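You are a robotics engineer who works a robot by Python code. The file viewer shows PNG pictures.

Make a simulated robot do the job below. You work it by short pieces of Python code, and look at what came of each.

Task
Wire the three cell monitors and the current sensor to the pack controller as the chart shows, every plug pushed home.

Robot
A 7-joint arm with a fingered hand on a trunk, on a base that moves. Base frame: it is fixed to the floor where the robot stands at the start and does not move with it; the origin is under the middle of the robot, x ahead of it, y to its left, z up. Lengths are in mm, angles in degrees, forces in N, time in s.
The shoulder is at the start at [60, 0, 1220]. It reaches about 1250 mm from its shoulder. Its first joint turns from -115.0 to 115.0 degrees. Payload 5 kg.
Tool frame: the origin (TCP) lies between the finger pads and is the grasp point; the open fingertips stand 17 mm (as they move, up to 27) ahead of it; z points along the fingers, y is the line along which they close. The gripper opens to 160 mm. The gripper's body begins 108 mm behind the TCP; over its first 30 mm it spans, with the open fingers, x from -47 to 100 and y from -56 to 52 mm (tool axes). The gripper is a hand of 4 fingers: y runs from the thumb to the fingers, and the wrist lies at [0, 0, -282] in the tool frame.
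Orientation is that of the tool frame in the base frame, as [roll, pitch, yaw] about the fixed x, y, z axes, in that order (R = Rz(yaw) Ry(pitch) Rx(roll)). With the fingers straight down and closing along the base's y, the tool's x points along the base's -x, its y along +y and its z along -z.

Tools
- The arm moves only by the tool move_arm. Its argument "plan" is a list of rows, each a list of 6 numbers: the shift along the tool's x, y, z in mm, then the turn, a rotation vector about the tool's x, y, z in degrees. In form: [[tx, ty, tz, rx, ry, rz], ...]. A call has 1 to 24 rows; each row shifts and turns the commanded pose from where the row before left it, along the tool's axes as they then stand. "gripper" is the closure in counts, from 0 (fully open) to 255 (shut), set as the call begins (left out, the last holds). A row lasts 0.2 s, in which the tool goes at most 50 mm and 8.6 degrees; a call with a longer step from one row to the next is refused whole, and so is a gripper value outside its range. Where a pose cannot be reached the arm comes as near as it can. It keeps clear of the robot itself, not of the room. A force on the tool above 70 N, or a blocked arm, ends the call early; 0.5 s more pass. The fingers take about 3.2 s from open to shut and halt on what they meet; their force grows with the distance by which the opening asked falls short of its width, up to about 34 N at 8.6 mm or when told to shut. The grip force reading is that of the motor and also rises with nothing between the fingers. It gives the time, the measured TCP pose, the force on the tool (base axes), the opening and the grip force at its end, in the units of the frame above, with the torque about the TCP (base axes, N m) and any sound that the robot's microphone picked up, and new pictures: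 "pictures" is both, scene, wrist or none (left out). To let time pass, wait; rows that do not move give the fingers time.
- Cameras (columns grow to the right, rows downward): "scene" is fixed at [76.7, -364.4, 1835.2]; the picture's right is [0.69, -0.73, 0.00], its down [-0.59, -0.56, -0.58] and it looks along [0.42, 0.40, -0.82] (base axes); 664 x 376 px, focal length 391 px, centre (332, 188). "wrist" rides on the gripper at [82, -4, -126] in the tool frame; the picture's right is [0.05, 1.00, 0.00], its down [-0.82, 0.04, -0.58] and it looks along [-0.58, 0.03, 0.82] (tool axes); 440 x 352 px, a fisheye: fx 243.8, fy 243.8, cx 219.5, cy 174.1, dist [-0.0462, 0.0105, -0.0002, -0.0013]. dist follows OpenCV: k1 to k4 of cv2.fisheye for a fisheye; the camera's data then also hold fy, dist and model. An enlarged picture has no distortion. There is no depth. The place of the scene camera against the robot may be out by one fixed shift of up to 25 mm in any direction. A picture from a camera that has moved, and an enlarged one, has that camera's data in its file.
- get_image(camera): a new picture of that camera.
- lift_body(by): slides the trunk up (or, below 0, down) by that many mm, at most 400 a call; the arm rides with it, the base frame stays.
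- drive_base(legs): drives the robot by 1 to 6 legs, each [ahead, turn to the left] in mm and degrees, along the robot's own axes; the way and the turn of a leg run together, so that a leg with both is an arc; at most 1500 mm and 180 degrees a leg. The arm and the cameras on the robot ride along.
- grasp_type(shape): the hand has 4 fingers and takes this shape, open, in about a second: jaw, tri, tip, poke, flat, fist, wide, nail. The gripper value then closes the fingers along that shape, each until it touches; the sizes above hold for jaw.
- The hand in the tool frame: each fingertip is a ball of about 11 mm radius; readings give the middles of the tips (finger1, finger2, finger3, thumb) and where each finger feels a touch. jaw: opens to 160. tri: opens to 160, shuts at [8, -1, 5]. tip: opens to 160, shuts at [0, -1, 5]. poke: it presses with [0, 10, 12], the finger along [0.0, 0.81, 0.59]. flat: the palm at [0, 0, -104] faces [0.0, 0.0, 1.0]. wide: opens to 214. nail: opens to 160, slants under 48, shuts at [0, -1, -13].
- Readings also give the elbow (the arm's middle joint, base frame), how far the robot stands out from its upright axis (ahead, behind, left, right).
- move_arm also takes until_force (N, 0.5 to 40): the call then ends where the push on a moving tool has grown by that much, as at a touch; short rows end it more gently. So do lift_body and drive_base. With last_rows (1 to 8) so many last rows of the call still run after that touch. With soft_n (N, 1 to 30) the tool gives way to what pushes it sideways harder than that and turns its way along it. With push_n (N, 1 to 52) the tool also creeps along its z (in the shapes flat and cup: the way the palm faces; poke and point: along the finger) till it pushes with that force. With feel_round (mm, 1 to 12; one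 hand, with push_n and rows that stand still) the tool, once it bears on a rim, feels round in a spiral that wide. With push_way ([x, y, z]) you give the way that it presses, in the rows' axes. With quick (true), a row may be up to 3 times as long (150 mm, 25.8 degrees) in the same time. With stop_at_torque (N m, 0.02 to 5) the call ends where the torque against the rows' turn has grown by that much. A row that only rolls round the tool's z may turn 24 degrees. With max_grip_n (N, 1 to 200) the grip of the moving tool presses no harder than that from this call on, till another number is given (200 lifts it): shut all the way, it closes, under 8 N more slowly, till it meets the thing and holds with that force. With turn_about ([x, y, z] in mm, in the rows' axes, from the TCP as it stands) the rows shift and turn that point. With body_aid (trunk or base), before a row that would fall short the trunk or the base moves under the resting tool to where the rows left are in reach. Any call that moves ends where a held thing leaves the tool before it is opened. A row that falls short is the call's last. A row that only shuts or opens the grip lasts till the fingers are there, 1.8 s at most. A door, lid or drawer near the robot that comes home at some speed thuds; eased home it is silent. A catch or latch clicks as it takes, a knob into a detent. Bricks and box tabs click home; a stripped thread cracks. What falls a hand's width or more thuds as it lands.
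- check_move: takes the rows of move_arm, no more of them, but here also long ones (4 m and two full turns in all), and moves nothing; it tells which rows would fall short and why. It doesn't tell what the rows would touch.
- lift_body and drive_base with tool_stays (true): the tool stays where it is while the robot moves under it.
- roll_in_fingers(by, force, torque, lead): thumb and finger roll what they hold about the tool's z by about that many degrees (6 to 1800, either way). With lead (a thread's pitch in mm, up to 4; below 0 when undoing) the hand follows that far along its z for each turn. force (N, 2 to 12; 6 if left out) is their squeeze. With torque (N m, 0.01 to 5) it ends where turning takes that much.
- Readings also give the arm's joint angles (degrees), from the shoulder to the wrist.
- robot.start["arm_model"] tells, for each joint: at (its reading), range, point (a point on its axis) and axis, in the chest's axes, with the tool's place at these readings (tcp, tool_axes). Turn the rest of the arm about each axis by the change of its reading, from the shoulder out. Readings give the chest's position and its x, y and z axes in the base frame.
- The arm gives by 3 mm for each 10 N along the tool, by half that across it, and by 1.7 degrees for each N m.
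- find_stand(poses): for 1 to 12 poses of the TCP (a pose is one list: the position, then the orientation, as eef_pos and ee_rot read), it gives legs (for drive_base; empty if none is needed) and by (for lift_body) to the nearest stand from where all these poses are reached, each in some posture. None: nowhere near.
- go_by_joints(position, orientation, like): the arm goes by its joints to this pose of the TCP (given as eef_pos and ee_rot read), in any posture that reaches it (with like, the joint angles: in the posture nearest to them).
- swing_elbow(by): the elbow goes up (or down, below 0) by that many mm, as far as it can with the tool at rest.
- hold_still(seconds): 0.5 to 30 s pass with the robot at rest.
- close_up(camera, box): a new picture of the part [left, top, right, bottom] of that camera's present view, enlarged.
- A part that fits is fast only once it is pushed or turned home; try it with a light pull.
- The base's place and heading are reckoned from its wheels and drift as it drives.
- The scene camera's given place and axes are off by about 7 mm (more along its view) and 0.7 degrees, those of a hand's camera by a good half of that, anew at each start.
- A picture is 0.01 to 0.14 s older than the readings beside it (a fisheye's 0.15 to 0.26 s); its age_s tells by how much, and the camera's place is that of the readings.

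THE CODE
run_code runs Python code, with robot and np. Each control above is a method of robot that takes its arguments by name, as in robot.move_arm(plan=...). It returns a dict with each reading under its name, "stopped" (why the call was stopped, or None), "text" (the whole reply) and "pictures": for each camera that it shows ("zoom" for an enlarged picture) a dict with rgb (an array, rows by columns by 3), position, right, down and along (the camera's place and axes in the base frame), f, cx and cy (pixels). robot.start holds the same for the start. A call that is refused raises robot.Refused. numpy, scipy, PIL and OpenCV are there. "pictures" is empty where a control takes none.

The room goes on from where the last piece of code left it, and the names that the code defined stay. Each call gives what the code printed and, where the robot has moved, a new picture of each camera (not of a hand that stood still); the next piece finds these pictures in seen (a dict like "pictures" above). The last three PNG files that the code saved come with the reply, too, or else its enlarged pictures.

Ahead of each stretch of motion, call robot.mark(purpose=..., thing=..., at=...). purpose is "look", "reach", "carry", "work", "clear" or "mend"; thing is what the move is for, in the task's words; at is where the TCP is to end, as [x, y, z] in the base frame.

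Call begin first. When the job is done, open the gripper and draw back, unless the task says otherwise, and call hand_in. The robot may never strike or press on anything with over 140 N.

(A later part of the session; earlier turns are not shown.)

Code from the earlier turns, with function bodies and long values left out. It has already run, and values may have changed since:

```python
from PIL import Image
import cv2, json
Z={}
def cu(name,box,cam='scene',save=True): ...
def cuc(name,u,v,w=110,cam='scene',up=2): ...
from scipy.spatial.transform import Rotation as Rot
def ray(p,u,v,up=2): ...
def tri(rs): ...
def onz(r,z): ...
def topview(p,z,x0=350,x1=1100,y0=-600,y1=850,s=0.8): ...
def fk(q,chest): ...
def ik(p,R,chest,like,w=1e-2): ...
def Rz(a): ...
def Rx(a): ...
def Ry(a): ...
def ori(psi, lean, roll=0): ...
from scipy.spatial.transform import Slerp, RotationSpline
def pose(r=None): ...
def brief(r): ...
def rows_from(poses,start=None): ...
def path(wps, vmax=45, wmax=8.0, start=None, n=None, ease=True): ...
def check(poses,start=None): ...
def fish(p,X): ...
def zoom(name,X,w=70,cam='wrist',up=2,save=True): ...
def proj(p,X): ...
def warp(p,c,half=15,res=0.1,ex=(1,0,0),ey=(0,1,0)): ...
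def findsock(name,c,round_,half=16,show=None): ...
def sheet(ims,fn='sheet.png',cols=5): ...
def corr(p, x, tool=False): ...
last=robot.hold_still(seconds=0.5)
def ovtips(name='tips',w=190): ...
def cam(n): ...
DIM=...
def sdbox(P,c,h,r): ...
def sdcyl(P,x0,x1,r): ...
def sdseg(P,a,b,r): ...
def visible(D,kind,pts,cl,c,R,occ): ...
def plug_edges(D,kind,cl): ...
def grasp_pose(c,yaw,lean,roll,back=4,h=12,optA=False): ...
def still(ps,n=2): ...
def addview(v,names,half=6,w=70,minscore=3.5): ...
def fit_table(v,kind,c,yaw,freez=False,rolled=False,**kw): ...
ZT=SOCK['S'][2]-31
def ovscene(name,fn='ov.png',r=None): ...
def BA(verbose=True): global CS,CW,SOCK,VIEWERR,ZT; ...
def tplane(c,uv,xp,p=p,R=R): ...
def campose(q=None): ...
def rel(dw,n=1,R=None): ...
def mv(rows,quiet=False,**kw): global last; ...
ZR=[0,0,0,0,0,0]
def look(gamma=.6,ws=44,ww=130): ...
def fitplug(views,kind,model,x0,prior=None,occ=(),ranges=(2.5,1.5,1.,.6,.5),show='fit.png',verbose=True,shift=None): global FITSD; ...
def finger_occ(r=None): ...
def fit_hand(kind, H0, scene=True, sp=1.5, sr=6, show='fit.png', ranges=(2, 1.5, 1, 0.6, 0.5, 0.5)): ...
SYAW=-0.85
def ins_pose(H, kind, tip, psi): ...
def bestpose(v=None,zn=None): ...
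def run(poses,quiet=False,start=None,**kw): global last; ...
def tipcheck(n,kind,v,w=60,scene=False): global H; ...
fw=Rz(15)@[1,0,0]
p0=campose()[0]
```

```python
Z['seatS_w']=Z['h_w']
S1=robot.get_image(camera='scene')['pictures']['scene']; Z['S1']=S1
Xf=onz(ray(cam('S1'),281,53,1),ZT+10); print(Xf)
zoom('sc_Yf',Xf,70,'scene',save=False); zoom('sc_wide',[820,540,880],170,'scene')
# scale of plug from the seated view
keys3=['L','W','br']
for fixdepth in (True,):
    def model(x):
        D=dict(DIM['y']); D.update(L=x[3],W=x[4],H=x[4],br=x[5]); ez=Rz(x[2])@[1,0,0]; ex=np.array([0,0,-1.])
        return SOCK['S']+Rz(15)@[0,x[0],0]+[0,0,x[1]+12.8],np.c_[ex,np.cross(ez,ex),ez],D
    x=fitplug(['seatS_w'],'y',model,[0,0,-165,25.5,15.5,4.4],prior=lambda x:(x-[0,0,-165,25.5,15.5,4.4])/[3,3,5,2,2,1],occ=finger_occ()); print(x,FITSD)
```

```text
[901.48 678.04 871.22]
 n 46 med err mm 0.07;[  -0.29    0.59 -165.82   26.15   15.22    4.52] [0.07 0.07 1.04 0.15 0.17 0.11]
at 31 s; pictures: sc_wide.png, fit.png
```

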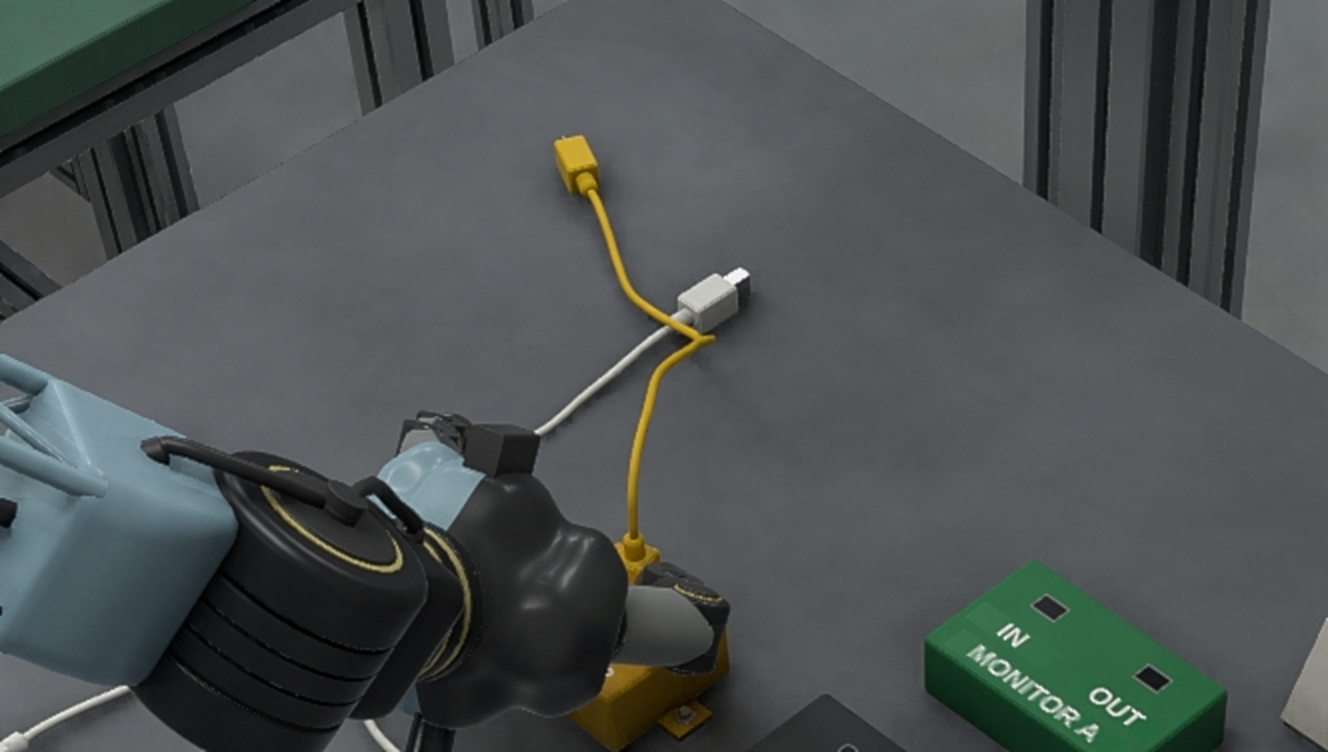

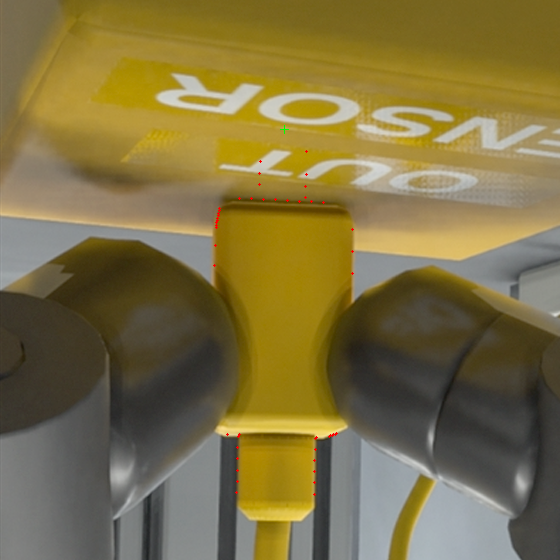

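```python
p,R=campose(); pe,Re=pose()
for pp in (p,pe): print('pinch from socket axis',Rz(-15)@(pp+R@[0,-.5,4.1]-SOCK['S']))
def fit_search(v,kind,c,yaws,rolled=False,z=0):
    best=None
    R0=Rx(90) if rolled else np.eye(3)
    for y in yaws:
        model=lambda x:(np.array([x[0],x[1],ZT+7.7+z]),Rz(x[2])@R0,DIM[kind])
        x=fitplug([v],kind,model,[c[0],c[1],y],ranges=(4,3,2,1.5,1,.6),show='fit.png',verbose=True); print(y,x)
    return x
DIM['w'].update(L=25.6,W=15.5,H=15.5,tw=8.0,th=11.9,br=4.48); DIM['y'].update(L=25.6,W=15.5,H=15.5,br=4.48)
c=onz(ray(cam('sc_wide'),576,153),ZT+15.5); print(c)
x=fit_search('sc_Yf','y',c,[55,65]); YF=x
```

```text
pinch from socket axis [-6.82 -1.5  18.89]
pinch from socket axis [-7.04 -0.59 17.71]
[901.02 675.39 876.72]
 n 60 med err mm 0.08;55 [901.62 676.52  64.08]
 n 60 med err mm 0.09;65 [901.62 676.53  64.09]
at 31 s; pictures: fit.png
```

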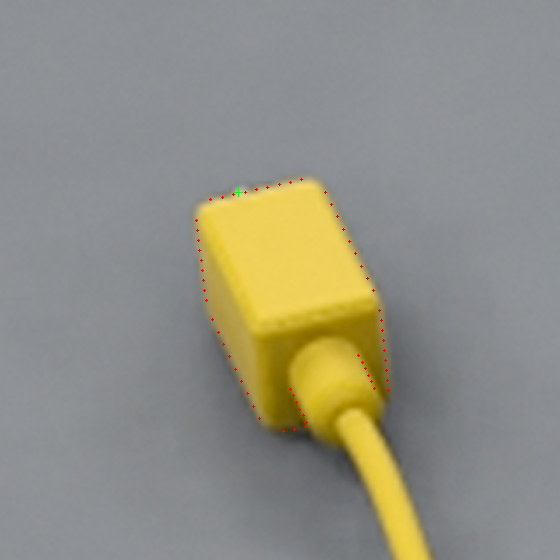

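```python
PIN=np.array([0,0,5.])
def chk_spin(ps,start=None):
    rows=np.array(rows_from(ps,start)); print('rows',len(rows),'sum turn',rows[:,3:].sum(0),'max',np.linalg.norm(rows[:,:3],axis=1).max().round(1),np.linalg.norm(rows[:,3:],axis=1).max().round(1))
HANDPTS=np.array([[30,94,4],[-30,94,4],[30,123,-14],[-30,123,-14],[0,25,5],[0,-27,4],[0,-62,-50],[82,-4,-126],[-45,0,-110],[45,0,-110],[0,0,-282]]); HANDR=np.array([12,12,12,12,13,16,18,20,10,10,55])
def lowest(ps):
    for i,(p,R) in enumerate(ps):
        X=p+HANDPTS@R.T; j=np.argmin(X[:,2]-HANDR); print(i,p.round(0),'low',j,X[j].round(0)-[0,0,HANDR[j]])
p,R=pose()
pg,Rg=grasp_pose(YF,YF[2],36,1,back=5,h=15)
pre=(pg+Rz(YF[2])@[-8,0,40],Rg)
back=(p-R[:,2]*40+[0,0,25],R)
sl=Slerp([0,1],Rot.from_matrix([R,Rg]))
ps=path([back,(np.array([690,470,1040.]),sl(.25).as_matrix()),(np.array([840,610,1010.]),sl(.85).as_matrix()),pre],vmax=40,wmax=8.2)
chk_spin(ps); check(ps); lowest(ps[::2])
```

```text
rows 21 sum turn [ 19.04  39.17 138.63] max 39.3 8.1
every row is in reach
fingertips at the last pose, as now bent (base frame): [[989.0, 648.0, 935.0], [909.0, 659.0, 916.0], [970.0, 603.0, 900.0], [879.0, 672.0, 918.0]]
0 [674. 399. 934.] low 0 [631. 485. 898.]
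1 [661. 403. 991.] low 0 [625. 494. 965.]
2 [ 677.  442. 1030.] low 5 [ 679.  417. 1003.]
3 [ 695.  478. 1040.] low 5 [ 691.  455. 1010.]
4 [ 717.  505. 1039.] low 5 [ 707.  486. 1006.]
5 [ 743.  530. 1035.] low 5 [ 728.  516. 1002.]
6 [ 773.  553. 1030.] low 5 [752. 545. 997.]
7 [ 804.  578. 1022.] low 5 [781. 577. 992.]
8 [ 836.  606. 1011.] low 5 [812. 612. 985.]
9 [872. 640. 965.] low 5 [848. 651. 943.]
10 [895. 662. 920.] low 1 [970. 601. 889.]
at 31 s; pictures: scene, wrist
```

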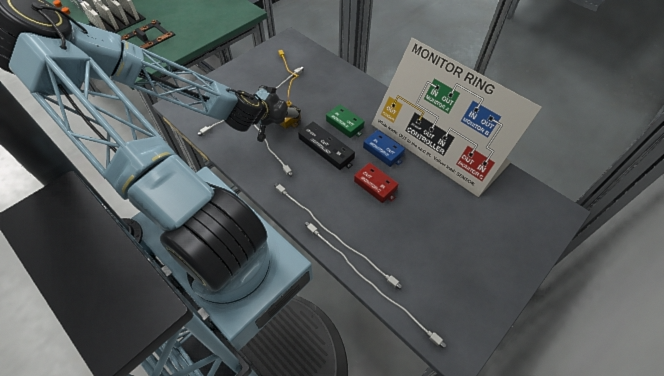

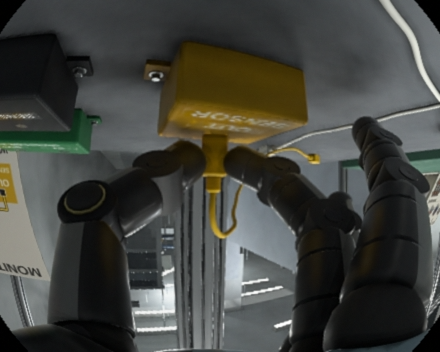

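```python
robot.mark(purpose='clear',thing='plug of the yellow lead',at=back[0].tolist())
mv([ZR]*2,gripper=207)
robot.mark(purpose='reach',thing='second plug of the yellow lead',at=pg.tolist())
ps=path([back,(np.array([685,470,1055.]),sl(.25).as_matrix()),(np.array([840,610,1015.]),sl(.85).as_matrix()),pre],vmax=40,wmax=8.2)
run(still(ps,3))
zoom('v9_Yf',[YF[0],YF[1],ZT+8],90,save=False); x=fit_table(['v9_Yf'],'y',YF,YF[2])
zoom('sc_seatS',SOCK['S']+[0,0,20],70,'scene')
```

```text
{'stopped': None, 'time': 32.1, 'eef_pos': [687.5, 403.9, 915.4], 'ee_rot': [177.6, 51.5, -164.0], 'ft_force': [-0.3, -0.1, 0.6], 'moment': [0.02, 0.01, 0.01], 'width': 28.8, 'gripper_force': 0.0, 'fingertips': [[29.7, 122.8, -13.6], [0.2, 26.4, 6.6], [-30.1, 122.4, -12.7], [-0.7, -28.0, 3.6]], 'joint angles': [-96.1, 65.1, -53.6, 133.0, -5.9, -37.3, -21.1], 'elbow': [171.4, 461.9, 1406.4]}
mean force: [-0.51, -0.43, 0.13] | joints allow a turn about the tool's z of: [350.0, -30.0]
{'stopped': None, 'time': 37.2, 'eef_pos': [894.3, 663.7, 917.8], 'ee_rot': [178.8, -35.9, 65.0], 'ft_force': [-0.5, -0.4, -0.3], 'moment': [-0.04, 0.0, 0.0], 'width': 28.5, 'gripper_force': 0.1, 'fingertips': [[30.3, 125.3, -15.8], [0.2, 26.4, 6.6], [-30.3, 122.0, -13.5], [1.1, -27.7, 4.9]], 'joint angles': [-36.7, 60.1, 4.4, 73.5, 39.3, 17.2, 28.3], 'elbow': [544.3, 272.3, 1433.0]}
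mean force: [0.35, 0.5, 0.29] | joints allow a turn about the tool's z of: [160.0, -280.0]
err [-2.6  0.6 -1.2] [-0.03  0.11  0.23]
 n 64 med err mm 0.13;['v9_Yf'] [900.18 675.73  64.14   0.01] z 868.9265227418409
at 37 s; pictures: scene, wrist, fit.png, sc_seatS.png
```

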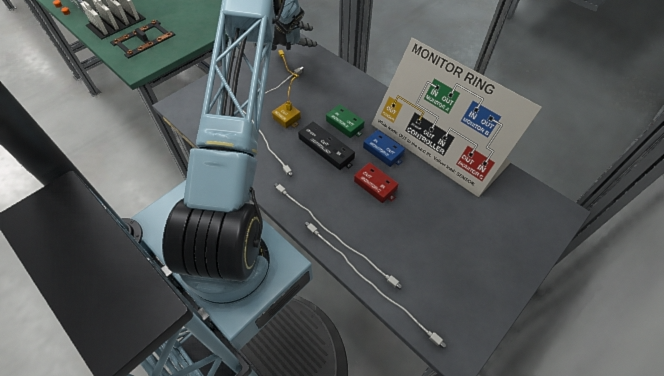

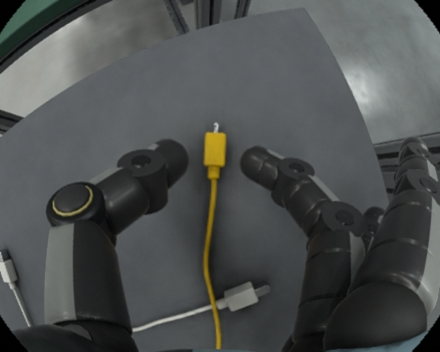

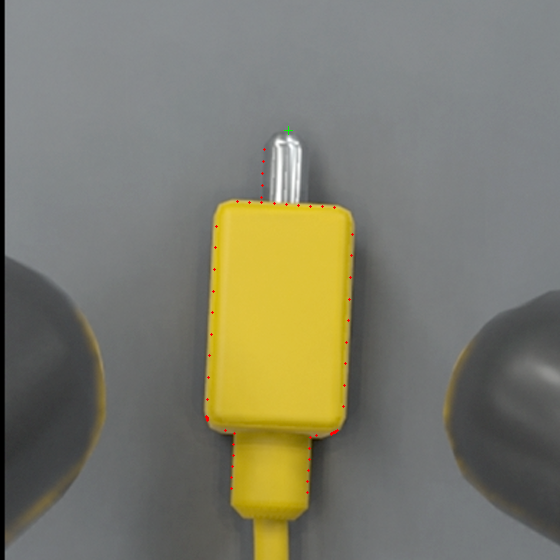

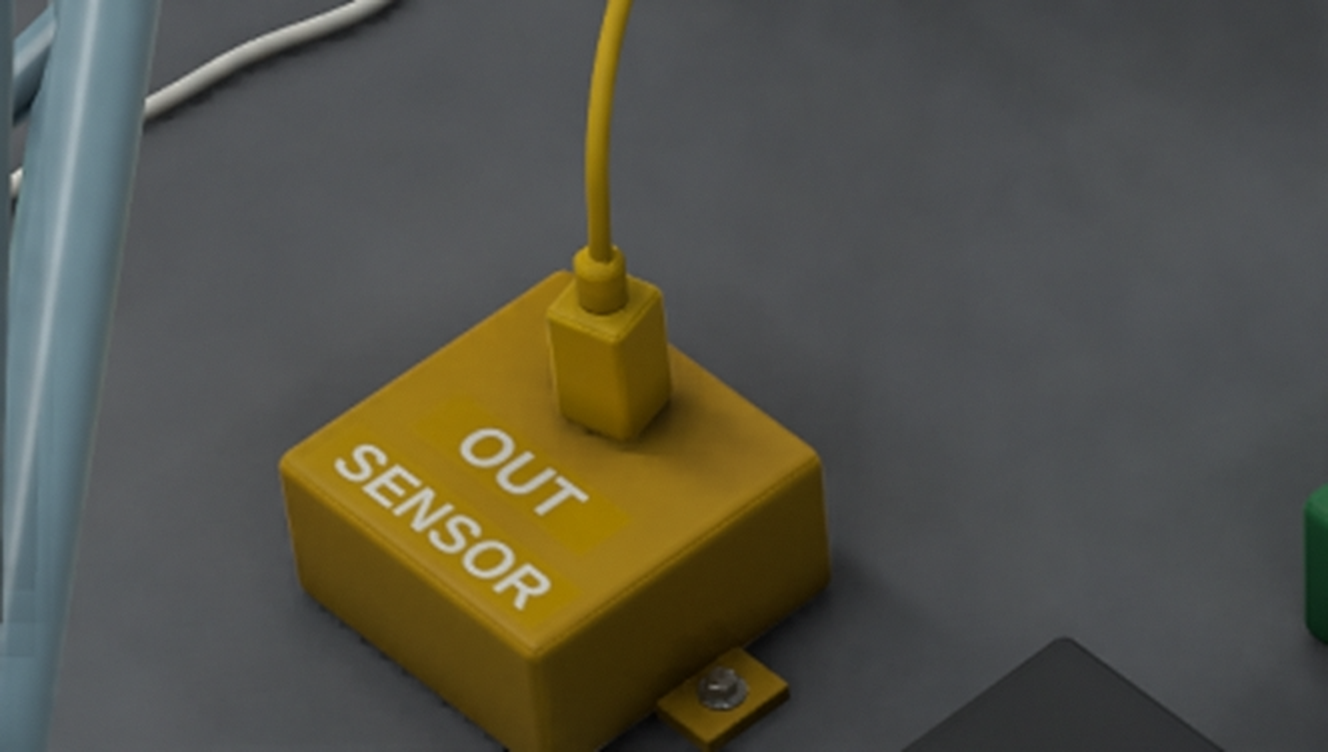

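```python
def seatfit(n,kind,psi,zn,show='fit.png'):
    def model(x):
        ez=Rz(x[2])@[1,0,0]; ex=np.array([0,0,-1.]); D=DIM[kind]
        return SOCK[n]+np.array([.73,-.68,0])*x[0]+[0,0,x[1]+D['L']/2],np.c_[ex,np.cross(ez,ex),ez],D
    x=fitplug([zn],kind,model,[0,0.3,psi],prior=lambda x:(x-[0,0,psi])/[3,3,8],show=show); print(' seated',n,'side %.2f gap %.2f yaw %.1f'%tuple(x)); return x
seatfit('S','y',-165,'sc_seatS',show='seat.png')
def descend(x,lean,roll,back=5,optA=False):
    global PICK
    st=campose(); pg,Rg=grasp_pose(x,x[2],lean,roll,back=back,h=15,optA=optA)
    ps=path([(pg+[0,0,10],Rg),(pg+[0,0,-6],Rg)],vmax=5,ease=False,start=st)
    run(ps,start=st,until_force=2.5); p,R=campose(); print('pinch height',(p+R@PIN)[2]-ZT)
    zoom('pk',[x[0],x[1],ZT+8],110,save=False); x=fit_table(['pk'],KIND,x,x[2],rolled=ROLLED)
    Rp=Rz(x[2])@(Rx(90) if ROLLED else np.eye(3)); c=np.array([x[0],x[1],ZT+7.75]); PICK=(R.T@(c-p),R.T@Rp); print('pinch rel plug',Rz(-x[2])@(p+R@PIN-c)); return x
KIND='y'; ROLLED=False
x=descend(x,36,1)
```

```text
n 51 med err mm 0.11; seated S side -0.35 gap -0.38 yaw -167.9
{'stopped': "stopped in row 10: the force on the tool changed by as much as was asked; the commanded pose now lies on the row's line, as far along as the tool got", 'time': 39.9, 'eef_pos': [898.7, 670.0, 880.8], 'ee_rot': [178.9, -36.0, 64.9], 'ft_force': [-0.2, 0.2, 1.0], 'moment': [0.04, 0.04, 0.0], 'width': 29.0, 'gripper_force': 0.1, 'fingertips': [[30.3, 125.3, -15.8], [0.2, 26.4, 6.6], [-30.3, 122.0, -13.5], [-0.5, -27.9, 4.7]], 'joint angles': [-36.2, 64.0, 5.5, 70.7, 39.2, 16.0, 27.4], 'elbow': [559.2, 276.4, 1401.1]}
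touch: [-, -, -, [-8.4, -31.0, 18.8]] | joints allow a turn about the tool's z of: [160.0, -280.0] | stopped in row 10: the force on the tool changed by as much as was asked; the commanded pose now lies on the row's line, as far along as the tool got
err [ 2.2 -0.2  6. ] [0.01 0.14 0.1 ]
pinch height 14.985714281898368
 n 63 med err mm 0.14;['pk'] [901.57 674.27  64.03   0.01] z 868.9279455815605
pinch rel plug [-3.53 -0.18  7.24]
at 40 s; pictures: scene, wrist, seat.png, fit.png
```

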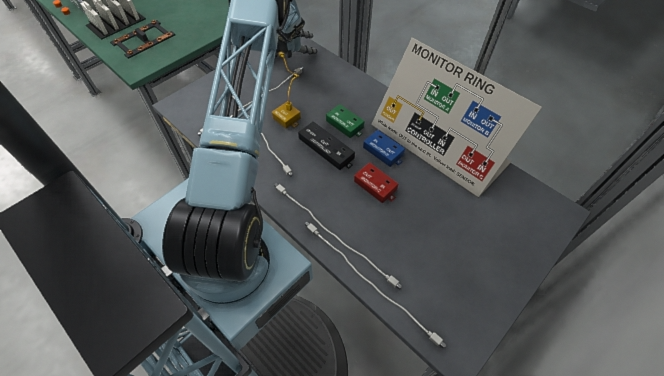

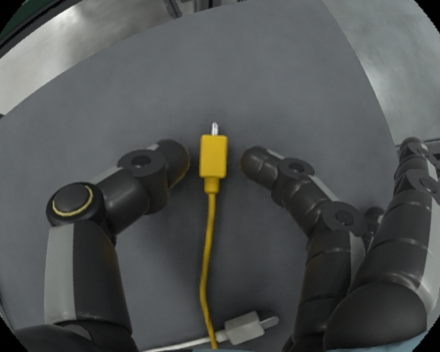

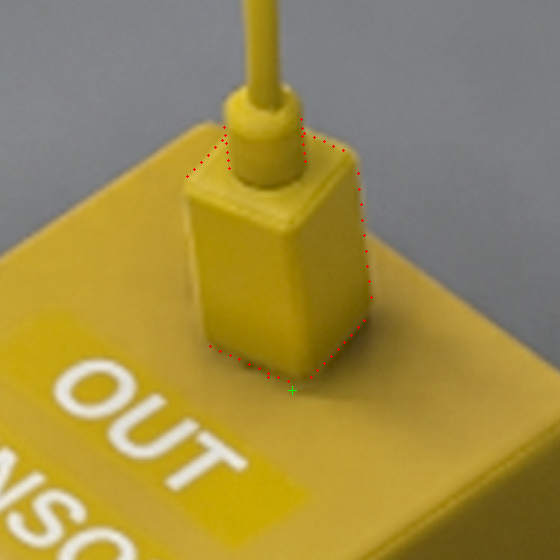

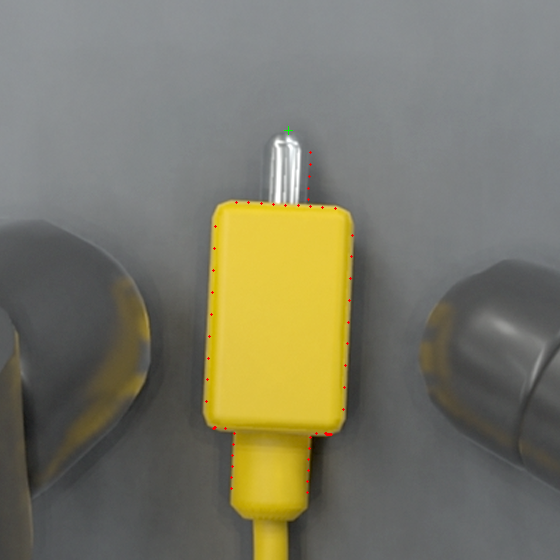

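```python
mv([ZR]*3,gripper=238,max_grip_n=7)
robot.mark(purpose='carry',thing='second plug of the yellow lead',at=[690,272,915])
bk=Rz(x[2])@[-1,0,0]
mv(rel([0,0,8])+rel(bk*4+[0,0,14])+rel(bk*24+[0,0,44],2)+rel(bk*4+[0,0,6])+[ZR]*2,max_grip_n=14)
H=fit_hand('y',PICK,scene=False,sp=1)
```

```text
{'stopped': None, 'time': 41.6, 'eef_pos': [898.6, 669.6, 881.3], 'ee_rot': [178.1, -36.0, 65.4], 'ft_force': [1.8, -0.3, 2.5], 'moment': [-0.17, -0.2, 0.03], 'width': 13.3, 'gripper_force': 6.8, 'fingertips': [[29.9, 100.7, 2.3], [-0.4, 16.1, 6.2], [-29.5, 111.0, -5.0], [0.1, -19.3, 4.2]], 'joint angles': [-36.6, 63.9, 5.0, 70.9, 39.0, 15.7, 27.6], 'elbow': [553.6, 282.2, 1399.9]}
mean force: [0.2, -0.12, 1.3] | touch: [-, [0.2, 7.8, 6.0], [-35.2, 111.2, 3.7], [-0.1, -8.0, 3.8]] | joints allow a turn about the tool's z of: [160.0, -280.0]
{'stopped': None, 'time': 43.6, 'eef_pos': [884.2, 641.0, 951.5], 'ee_rot': [178.8, -35.9, 65.0], 'ft_force': [-0.6, 0.6, -0.8], 'moment': [0.02, -0.03, -0.01], 'width': 12.5, 'gripper_force': 3.0, 'fingertips': [[30.4, 103.9, 0.9], [-0.4, 16.1, 6.2], [-30.1, 103.9, -0.3], [0.1, -19.3, 4.2]], 'joint angles': [-34.8, 55.4, 5.8, 78.8, 38.8, 16.8, 27.5], 'elbow': [540.9, 252.5, 1469.3]}
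mean force: [-0.22, -0.05, -0.12] | touch: [-, [0.0, 8.0, 6.2], -, [-0.7, -7.7, 5.5]] | joints allow a turn about the tool's z of: [160.0, -280.0]
 n 57 med err mm 0.05;
 dx [ 0.66  0.26  0.88  1.21 -1.45 -0.79  0.    0.  ] sd [0.28 0.06 0.53 0.56 0.94 0.4 ]
 pinch in plug frame [-4.57  0.11  7.53] axis in tool [ 0.79 -0.02  0.61] angle from z 52.6 y in tool [-0.   -1.   -0.03]
at 44 s; pictures: scene, wrist, fit.png
```

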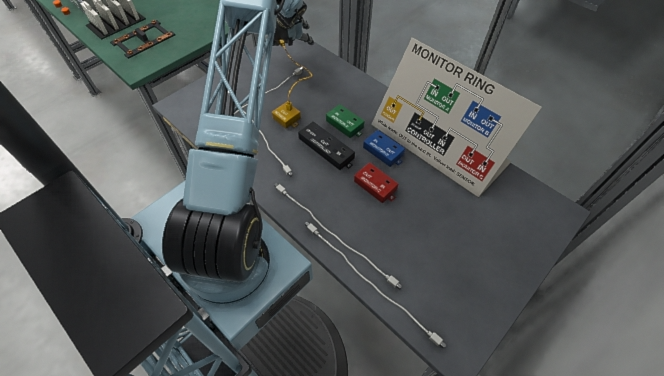

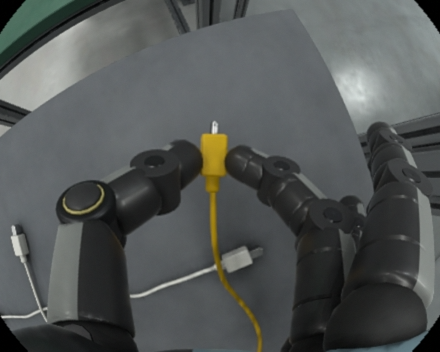

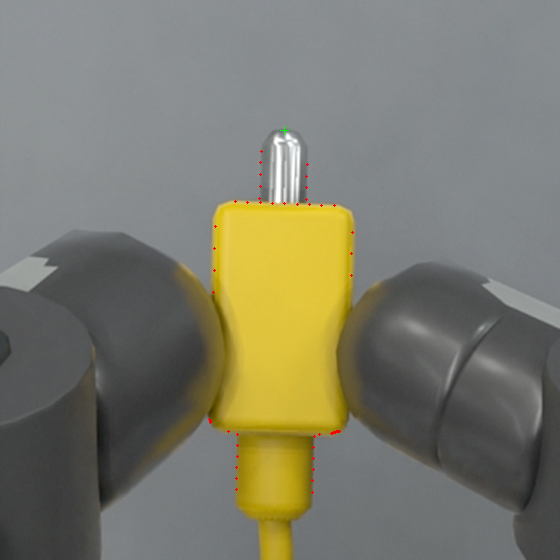

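```python
def fit_hand(kind,H0,scene=False,sp=1.5,sr=6,show='fit.png',ranges=(2,1.5,1,.6,.5,.5),off=6.9,soff=.25):
    p,R=campose(); c0,Rp=H0; X=p+R@(c0+Rp@[5,0,0])
    zoom('h_w',X,110,save=False); views=['h_w']
    if scene: zoom('h_s',X,70,'scene',save=False); views.append('h_s')
    piv=np.array([0,0,4.6])
    def Hf(x):
        dR=Rot.from_rotvec(np.radians(x[3:6])).as_matrix(); return piv+dR@(c0-piv)+x[:3],dR@Rp
    def model(x):
        c,Q=Hf(x); D=dict(DIM[kind])
        for k in('L','W','H','br','tw','th','tl','bl'): D[k]*=1+x[8]/100
        return p+R@c,R@Q,D
    ax=int(np.argmax(np.abs(Rp[:,1:].T@np.cross([0,1.,0],Rp[:,0]))))+1
    def prior(x):
        c,Q=Hf(x); return np.r_[x/[sp,sp,sp,sr,sr*2,sr,1.5,1.5,2.5],(abs((Q.T@(piv-c))[ax])-off)/soff]
    x=fitplug(views,kind,model,np.zeros(9),prior=prior,occ=finger_occ(),ranges=ranges,shift=6,show=show)
    c,Q=Hf(x); print('\n dx',x,'sd',FITSD[:6]); print(' pinch in plug frame',Q.T@(piv-c),'axis in tool',Q[:,0],'angle from z %.1f'%np.degrees(np.arctan2(Q[0,0],Q[2,0])),'y in tool',Q[:,1])
    return c,Q
H=fit_hand('y',H,sp=1,sr=3)
tg=ins_pose(H,'y',SOCK['Cs']+[0,0,40],-135); p,R=pose(); sl=Slerp([0,1],Rot.from_matrix([R,tg[1]]))
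ps=path([(np.array([820,520,1030.]),sl(.35).as_matrix()),(np.array([735,340,1030.]),sl(.85).as_matrix()),tg],vmax=35,wmax=8.2)
chk_spin(ps); check(ps); lowest(ps[::2])
```

```text
n 54 med err mm 0.05;
 dx [ 0.49 -0.1  -0.74 -0.28 -0.1  -0.31  0.    0.   -1.05] sd [0.16 0.08 0.22 0.78 0.87 0.48]
 pinch in plug frame [-4.76  0.    6.96] axis in tool [ 0.79 -0.02  0.61] angle from z 52.5 y in tool [-0.01 -1.   -0.03]
rows 22 sum turn [ -23.8   -16.26 -162.83] max 34.0 8.0
every row is in reach
fingertips at the last pose, as now bent (base frame): [[601.0, 332.0, 944.0], [680.0, 287.0, 962.0], [627.0, 357.0, 991.0], [704.0, 261.0, 962.0]]
0 [879. 631. 961.] low 1 [959. 575. 935.]
1 [861. 598. 991.] low 5 [836. 605. 965.]
2 [ 843.  565. 1016.] low 5 [820. 565. 985.]
3 [ 826.  531. 1029.] low 5 [806. 526. 995.]
4 [ 809.  498. 1030.] low 5 [794. 486. 994.]
5 [ 794.  464. 1030.] low 5 [785. 449. 994.]
6 [ 780.  431. 1030.] low 5 [777. 412. 995.]
7 [ 764.  397. 1030.] low 5 [768. 375. 997.]
8 [ 746.  360. 1030.] low 5 [ 757.  339. 1001.]
9 [ 723.  320. 1021.] low 5 [739. 300. 996.]
10 [694. 280. 974.] low 0 [617. 338. 941.]
at 44 s; pictures: scene, wrist, fit.png
```

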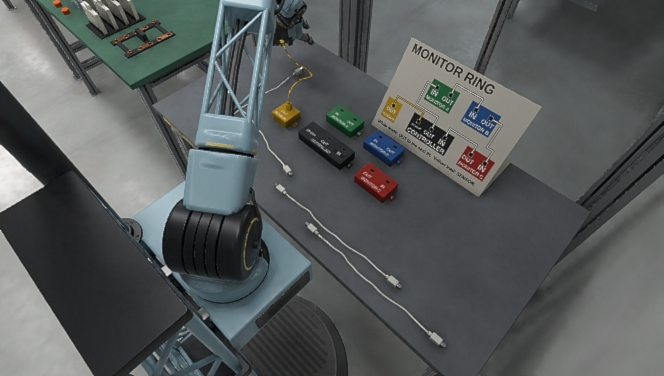

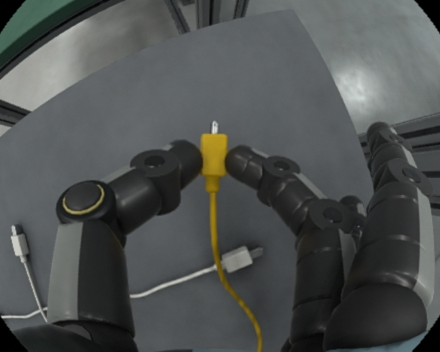

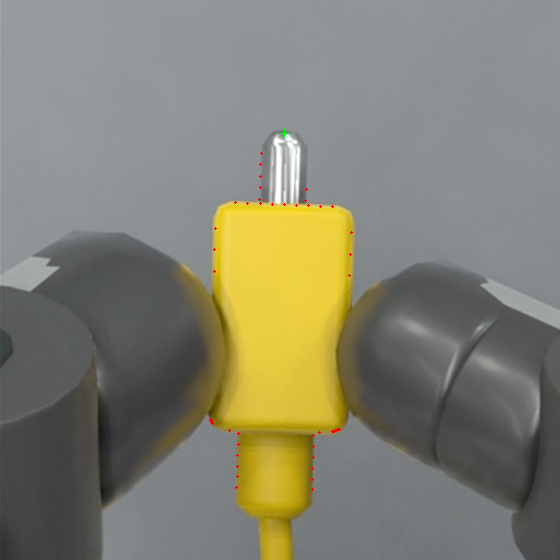

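```python
run(still(ps,2),gripper=255,max_grip_n=14)
H=fit_hand('y',H,sp=1,sr=3)
def hover(n,kind,v,others=(),w=60):
    addview(v,[n,*others],w=w); BA(False); st=bestpose(v,v+'_'+n); p,R=st; c,Q=H; D=DIM[kind]
    tip=p+R@(c+Q@[D['L']/2+D['tl'],0,0]); print('tip rel',tip-SOCK[n],'axis',R@Q[:,0],'plug y',R@Q[:,1],'viewerr',VIEWERR[v]); return st
st=hover('Cs','y','v10',['Kout'])
zoom('sv',SOCK['Cs']+[20,30,30],150,'scene')
```

```text
{'stopped': None, 'time': 48.6, 'eef_pos': [687.0, 272.1, 966.1], 'ee_rot': [177.6, 52.7, -136.2], 'ft_force': [-0.3, 0.7, -0.6], 'moment': [0.04, 0.01, 0.0], 'width': 11.5, 'gripper_force': 6.4, 'fingertips': [[30.5, 94.2, 5.1], [-0.4, 16.1, 6.2], [-30.8, 94.0, 4.8], [-0.6, -17.9, 4.3]], 'joint angles': [-29.7, 36.9, -13.1, 144.5, -32.3, -57.3, -80.3], 'elbow': [478.3, 156.0, 1594.2]}
mean force: [-0.09, 0.04, -0.22] | touch: [-, [0.3, 7.9, 5.8], -, [-0.2, -7.5, 5.5]] | joints allow a turn about the tool's z of: [360.0, -160.0]
err [-0.7  0.3  2.4] [ 0.31  0.04 -0.18]
 n 48 med err mm 0.08;
 dx [-0.31  0.1  -0.31  0.74 -0.12  0.38 -0.    0.    0.14] sd [0.12 0.08 0.18 0.   0.01 0.02]
 pinch in plug frame [-4.32  0.09  6.91] axis in tool [ 0.79 -0.02  0.61] angle from z 52.4 y in tool [-0.   -1.   -0.04]
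tmp [696.88 279.68 894.72] th -1.2 size 7.14 7.60 score 6.0
tmp [695.9  216.66 894.72] th -1.0 size 9.92 13.88 score 5.9
tip rel [-0.69  1.84 42.29] axis [ 0.  0. -1.] plug y [ 0.69 -0.72 -0.  ] viewerr [ 0.42 -0.36  0.4   0.03  0.03  0.  ]
at 49 s; pictures: scene, wrist, fit.png, socks.png, sv.png
```

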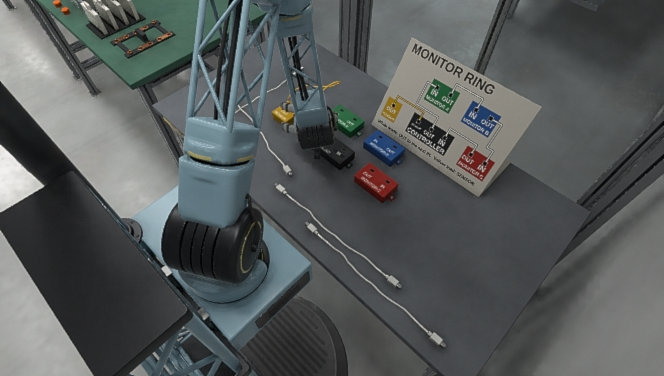

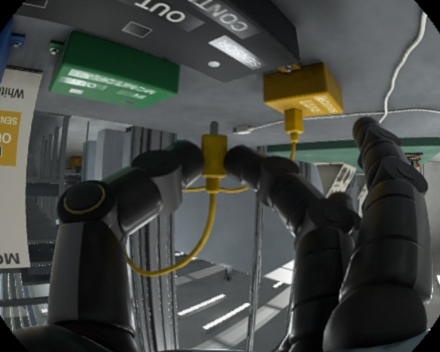

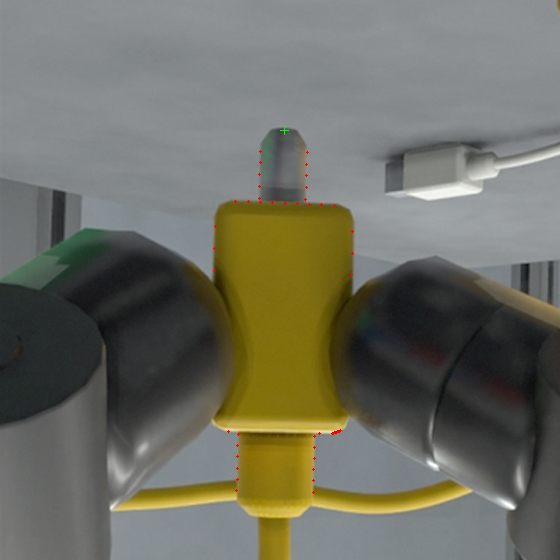

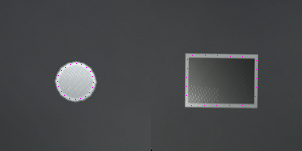

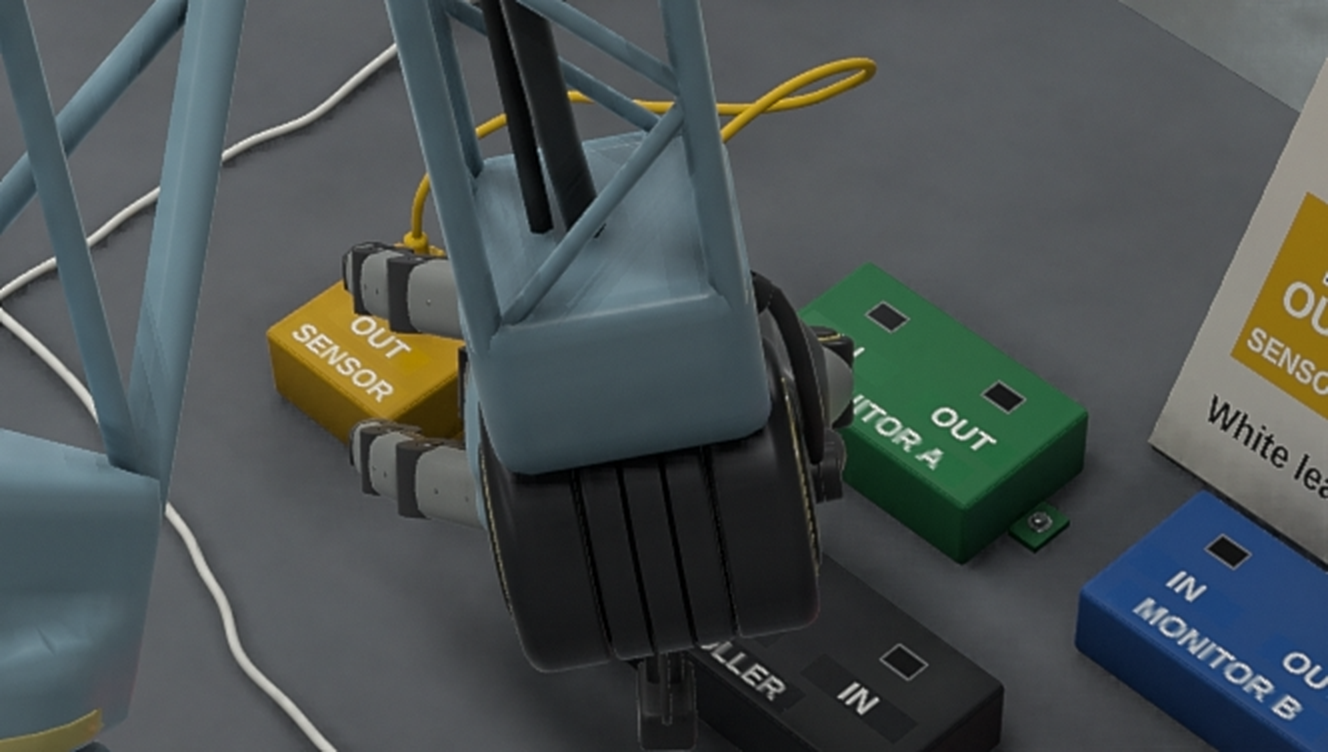

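```python
tg=ins_pose(H,'y',SOCK['Cs']+[0,0,3],-135)
ps=path([tg],vmax=14,start=st); check(ps,st)
run(still(ps,2),start=st)
def tipcheck(n,kind,v,w=60,scene=False,sr=3):
    global H
    H=fit_hand(kind,H,scene=scene,sp=.8,sr=sr)
    z=zoom(v+'_'+n,SOCK[n]+[0,0,4],w,save=False); c_=corr(z,CW); p,R=campose(); c,Q=H; D=DIM[kind]
    tp=c+Q@[D['L']/2+D['tl'],0,0]; tip=p+R@tp; pe,Re=pose()
    print(' tip rel socket',tip-SOCK[n],'by eef',pe+Re@tp-SOCK[n],'axis',R@Q[:,0],'plug y',R@Q[:,1])
    im=cv2.resize(z['rgb'],None,fx=2,fy=2,interpolation=cv2.INTER_CUBIC); im=np.clip((im/255.)**.7*280,0,255).astype('u1')
    if kind=='y': an=np.linspace(0,2*np.pi,16,endpoint=False); q=np.c_[np.cos(an),np.sin(an),0*an]*3.6
    else: q=np.array([[a*4.95,b*6.9,0] for a,b in[(1,1),(1,0),(1,-1),(0,-1),(-1,-1),(-1,0),(-1,1),(0,1)]])@Rz(SYAW).T
    for u in proj(c_,SOCK[n]+q)*2: cv2.circle(im,tuple(np.round(u-.5).astype(int).tolist()),1,(255,0,0),-1)
    cv2.drawMarker(im,tuple(np.round(proj(c_,tip)*2-.5).astype(int).tolist()),(0,255,0),0,9)
    cv2.drawMarker(im,tuple(np.round(proj(c_,np.r_[tip[:2],SOCK[n][2]])*2-.5).astype(int).tolist()),(0,255,255),0,9)
    Image.fromarray(im).save('tip.png')
    if tip[2]-SOCK[n][2]>1.5:
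        Z['tmp']=c_; uv=findsock('tmp',SOCK[n],kind=='y',half=5); Xs=onz(ray(c_,*uv,up=1),SOCK[n][2]); print(' tip rel seen socket',tip-Xs)
    return tip
tip=tipcheck('Cs','y','v11')
```

```text
every row is in reach
fingertips at the last pose, as now bent (base frame): [[611.0, 324.0, 901.0], [681.0, 285.0, 923.0], [636.0, 350.0, 949.0], [705.0, 260.0, 923.0]]
{'stopped': None, 'time': 49.9, 'eef_pos': [690.3, 271.7, 925.6], 'ee_rot': [177.5, 52.7, -135.3], 'ft_force': [-1.0, 0.6, -0.2], 'moment': [-0.03, -0.02, -0.01], 'width': 11.6, 'gripper_force': 6.5, 'fingertips': [[30.5, 94.2, 5.1], [-0.4, 16.1, 6.2], [-30.8, 94.0, 4.8], [-0.5, -18.8, 3.8]], 'joint angles': [-28.8, 43.4, -12.7, 142.6, -32.0, -61.6, -82.3], 'elbow': [517.2, 170.9, 1553.7]}
mean force: [-0.17, 0.44, -0.4] | touch: [-, [-0.3, 8.5, 5.7], -, [0.5, -8.6, 5.2]] | joints allow a turn about the tool's z of: [350.0, -160.0]
err [ 1.  -0.6 -0.9] [ 0.37 -0.05 -0.05]
 n 48 med err mm 0.08;
 dx [ 0.26 -0.16  0.18 -0.09  0.22 -0.32  0.    0.    0.31] sd [0.15 0.13 0.22 1.2  0.99 0.73]
 pinch in plug frame [-4.64 -0.06  6.9 ] axis in tool [ 0.79 -0.03  0.61] angle from z 52.6 y in tool [-0.01 -1.   -0.04]
 tip rel socket [ 1.15 -0.62  1.83] by eef [2.13 0.48 0.49] axis [ 0.  0. -1.] plug y [ 0.71 -0.7  -0.  ]
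tmp [695.07 278.72 894.9 ] th -0.0 size 7.20 7.25 score 3.0
 tip rel seen socket [ 1.67 -0.53  1.83]
at 50 s; pictures: scene, wrist, fit.png, tip.png
```

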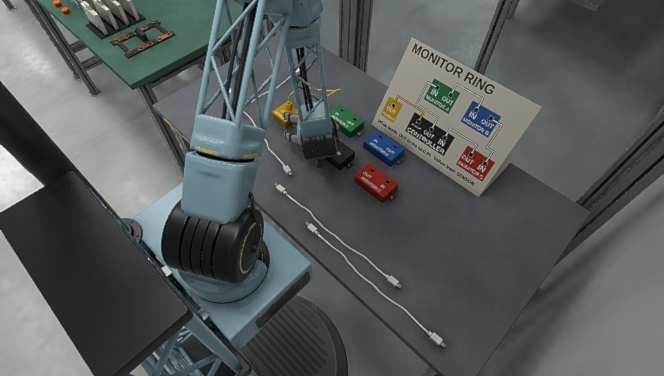

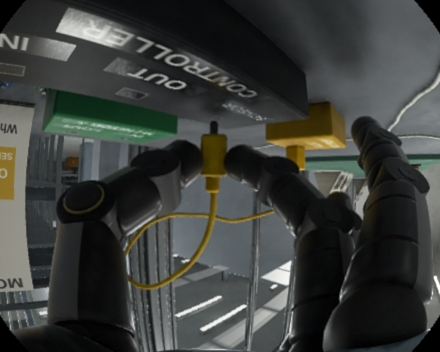

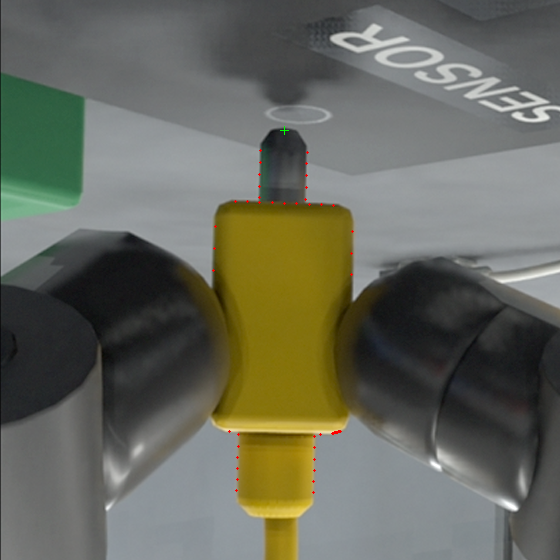

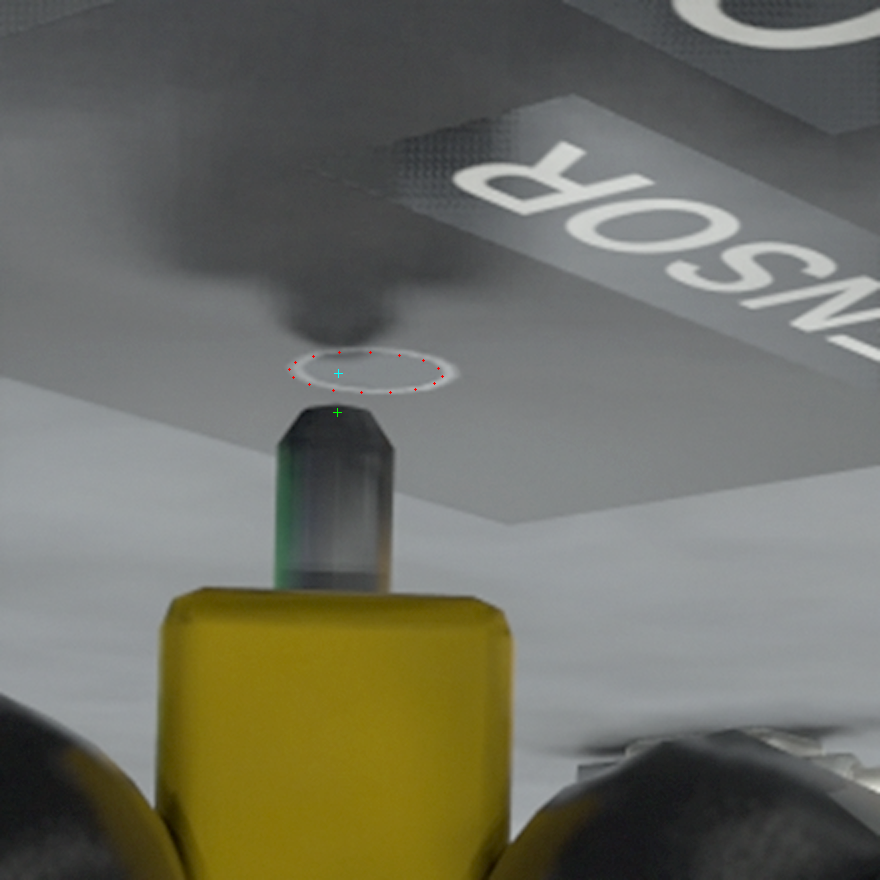

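```python
def push(corr_,psi,gap,tl,fwd=2.0,extra=4.5,lim=14):
    fw=-(Rz(psi)@[1,0,0]); p0=campose()[0]; R=campose()[1]
    d2=tl-3+extra
    mv(rel([corr_[0],corr_[1],0],1,R)+rel([0,0,-(gap+3)],3,R)+rel(fw*fwd+[0,0,-d2],int(np.ceil(d2/1.7)),R),until_force=lim,gripper=255,max_grip_n=20)
    print('moved',campose()[0]-p0)
robot.mark(purpose='work',thing='second plug of the yellow lead, into SENSOR',at=[688,272,913])
push([-1.6,.55],-135,1.8,10)
tip=tipcheck('Cs','y','v12',w=90)
```

```text
{'stopped': None, 'time': 52.4, 'eef_pos': [687.8, 270.2, 914.1], 'ee_rot': [177.6, 52.9, -135.2], 'ft_force': [-2.1, -1.8, 9.4], 'moment': [0.05, 0.0, 0.0], 'width': 12.1, 'gripper_force': 19.8, 'fingertips': [[30.0, 95.1, 5.7], [-0.7, 14.8, 5.6], [-29.6, 94.9, 4.2], [-0.4, -16.5, 2.9]], 'joint angles': [-28.7, 45.5, -12.5, 142.2, -31.2, -63.3, -83.1], 'elbow': [528.4, 174.0, 1541.8]}
touch: [-, [-0.6, 7.7, 5.6], -, [0.0, -8.0, 3.9]] | joints allow a turn about the tool's z of: [340.0, -160.0] | heard: snap
moved [ -1.06   1.33 -12.76]
 n 36 med err mm 0.09;
 dx [-1.52  0.31 -1.06 -0.22  2.28 -0.18  0.    0.    0.89] sd [0.22 0.17 0.21 1.92 4.66 0.93]
 pinch in plug frame [-2.78  0.2   6.9 ] axis in tool [ 0.82 -0.03  0.58] angle from z 54.9 y in tool [-0.01 -1.   -0.03]
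 tip rel socket [-0.7   0.22 -9.28] by eef [-1.19 -1.5  -9.37] axis [-0.02 -0.03 -1.  ] plug y [ 0.71 -0.7   0.  ]
at 52 s; pictures: scene, wrist, fit.png, tip.png
```

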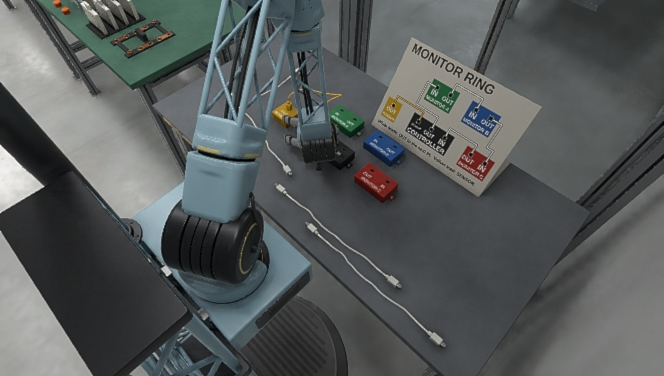

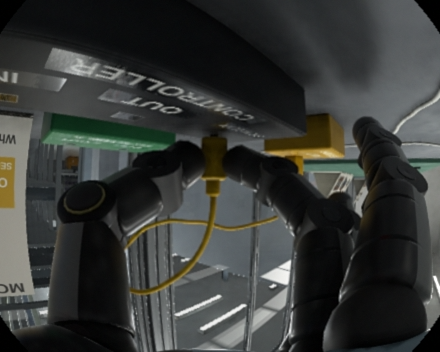

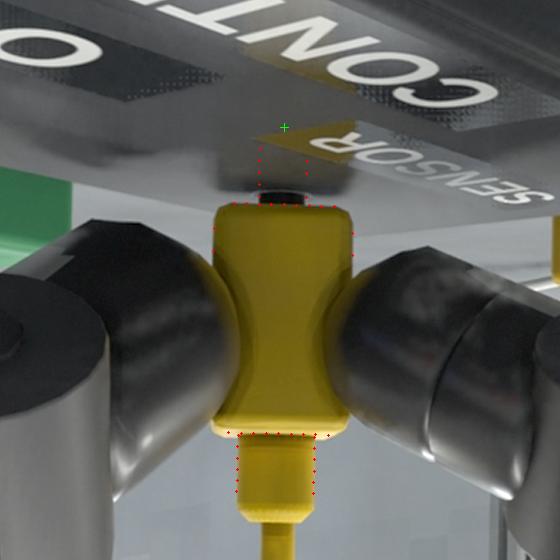

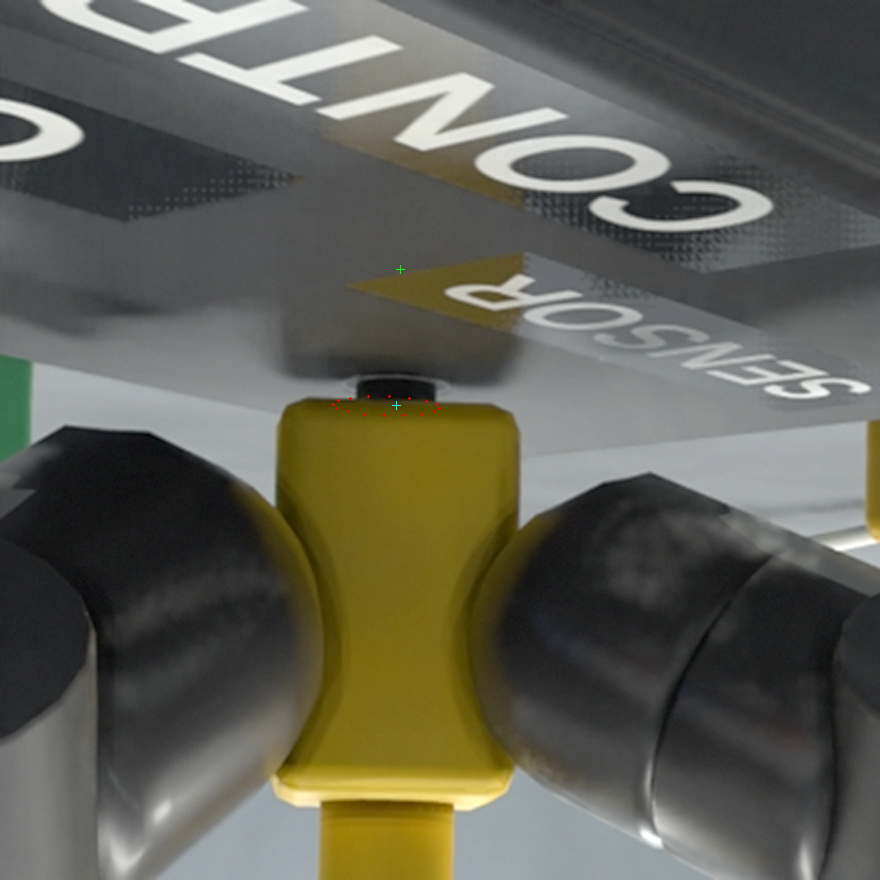

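```python
mv(rel([.4,.4,-1.2],1)+[ZR]*2)
zoom('seat',SOCK['Cs']+[0,0,6],70)
def pull(psi):
    F=np.array(last.get('mean force',last['ft_force'])); R=campose()[1]; p0=campose()[0]
    fw=-(Rz(psi)@[1,0,0]); up=(F[2]+3.0)*0.36
    mv(rel(np.r_[np.array(F[:2])*.3,0]-fw*up*.2+[0,0,up],3,R)+[ZR]*2); print('moved',campose()[0]-p0)
pull(-135)
zoom('seat2',SOCK['Cs']+[0,0,6],70)
```

```text
{'stopped': None, 'time': 53.1, 'eef_pos': [687.8, 270.2, 913.9], 'ee_rot': [177.6, 52.7, -135.2], 'ft_force': [-2.0, -1.0, 13.0], 'moment': [0.06, -0.03, 0.02], 'width': 12.1, 'gripper_force': 19.9, 'fingertips': [[30.0, 95.1, 5.7], [-0.7, 14.8, 5.6], [-29.6, 94.9, 4.2], [-0.4, -16.5, 2.9]], 'joint angles': [-28.7, 45.4, -12.5, 142.1, -31.2, -63.1, -83.1], 'elbow': [528.4, 174.0, 1541.8]}
mean force: [-2.26, -1.81, 11.81] | touch: [-, [-0.6, 7.8, 4.7], -, [-0.5, -7.5, 3.8]] | joints allow a turn about the tool's z of: [340.0, -160.0]
{'stopped': None, 'time': 54.5, 'eef_pos': [689.3, 271.2, 914.7], 'ee_rot': [177.4, 52.4, -135.2], 'ft_force': [0.1, -0.6, -0.4], 'moment': [-0.02, 0.01, -0.03], 'width': 11.3, 'gripper_force': 8.6, 'fingertips': [[29.6, 94.1, 4.6], [-0.7, 14.8, 5.6], [-30.2, 94.6, 5.4], [0.4, -18.3, 3.6]], 'joint angles': [-28.8, 45.0, -12.5, 142.3, -31.4, -62.5, -82.9], 'elbow': [524.4, 175.4, 1540.6]}
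mean force: [-0.34, -0.05, -0.05] | touch: [-, [-0.6, 8.2, 5.9], -, [0.6, -8.0, 5.7]] | joints allow a turn about the tool's z of: [340.0, -160.0]
moved [-1.29  1.15 -0.08]
at 55 s; pictures: scene, wrist, seat.png, seat2.png
```

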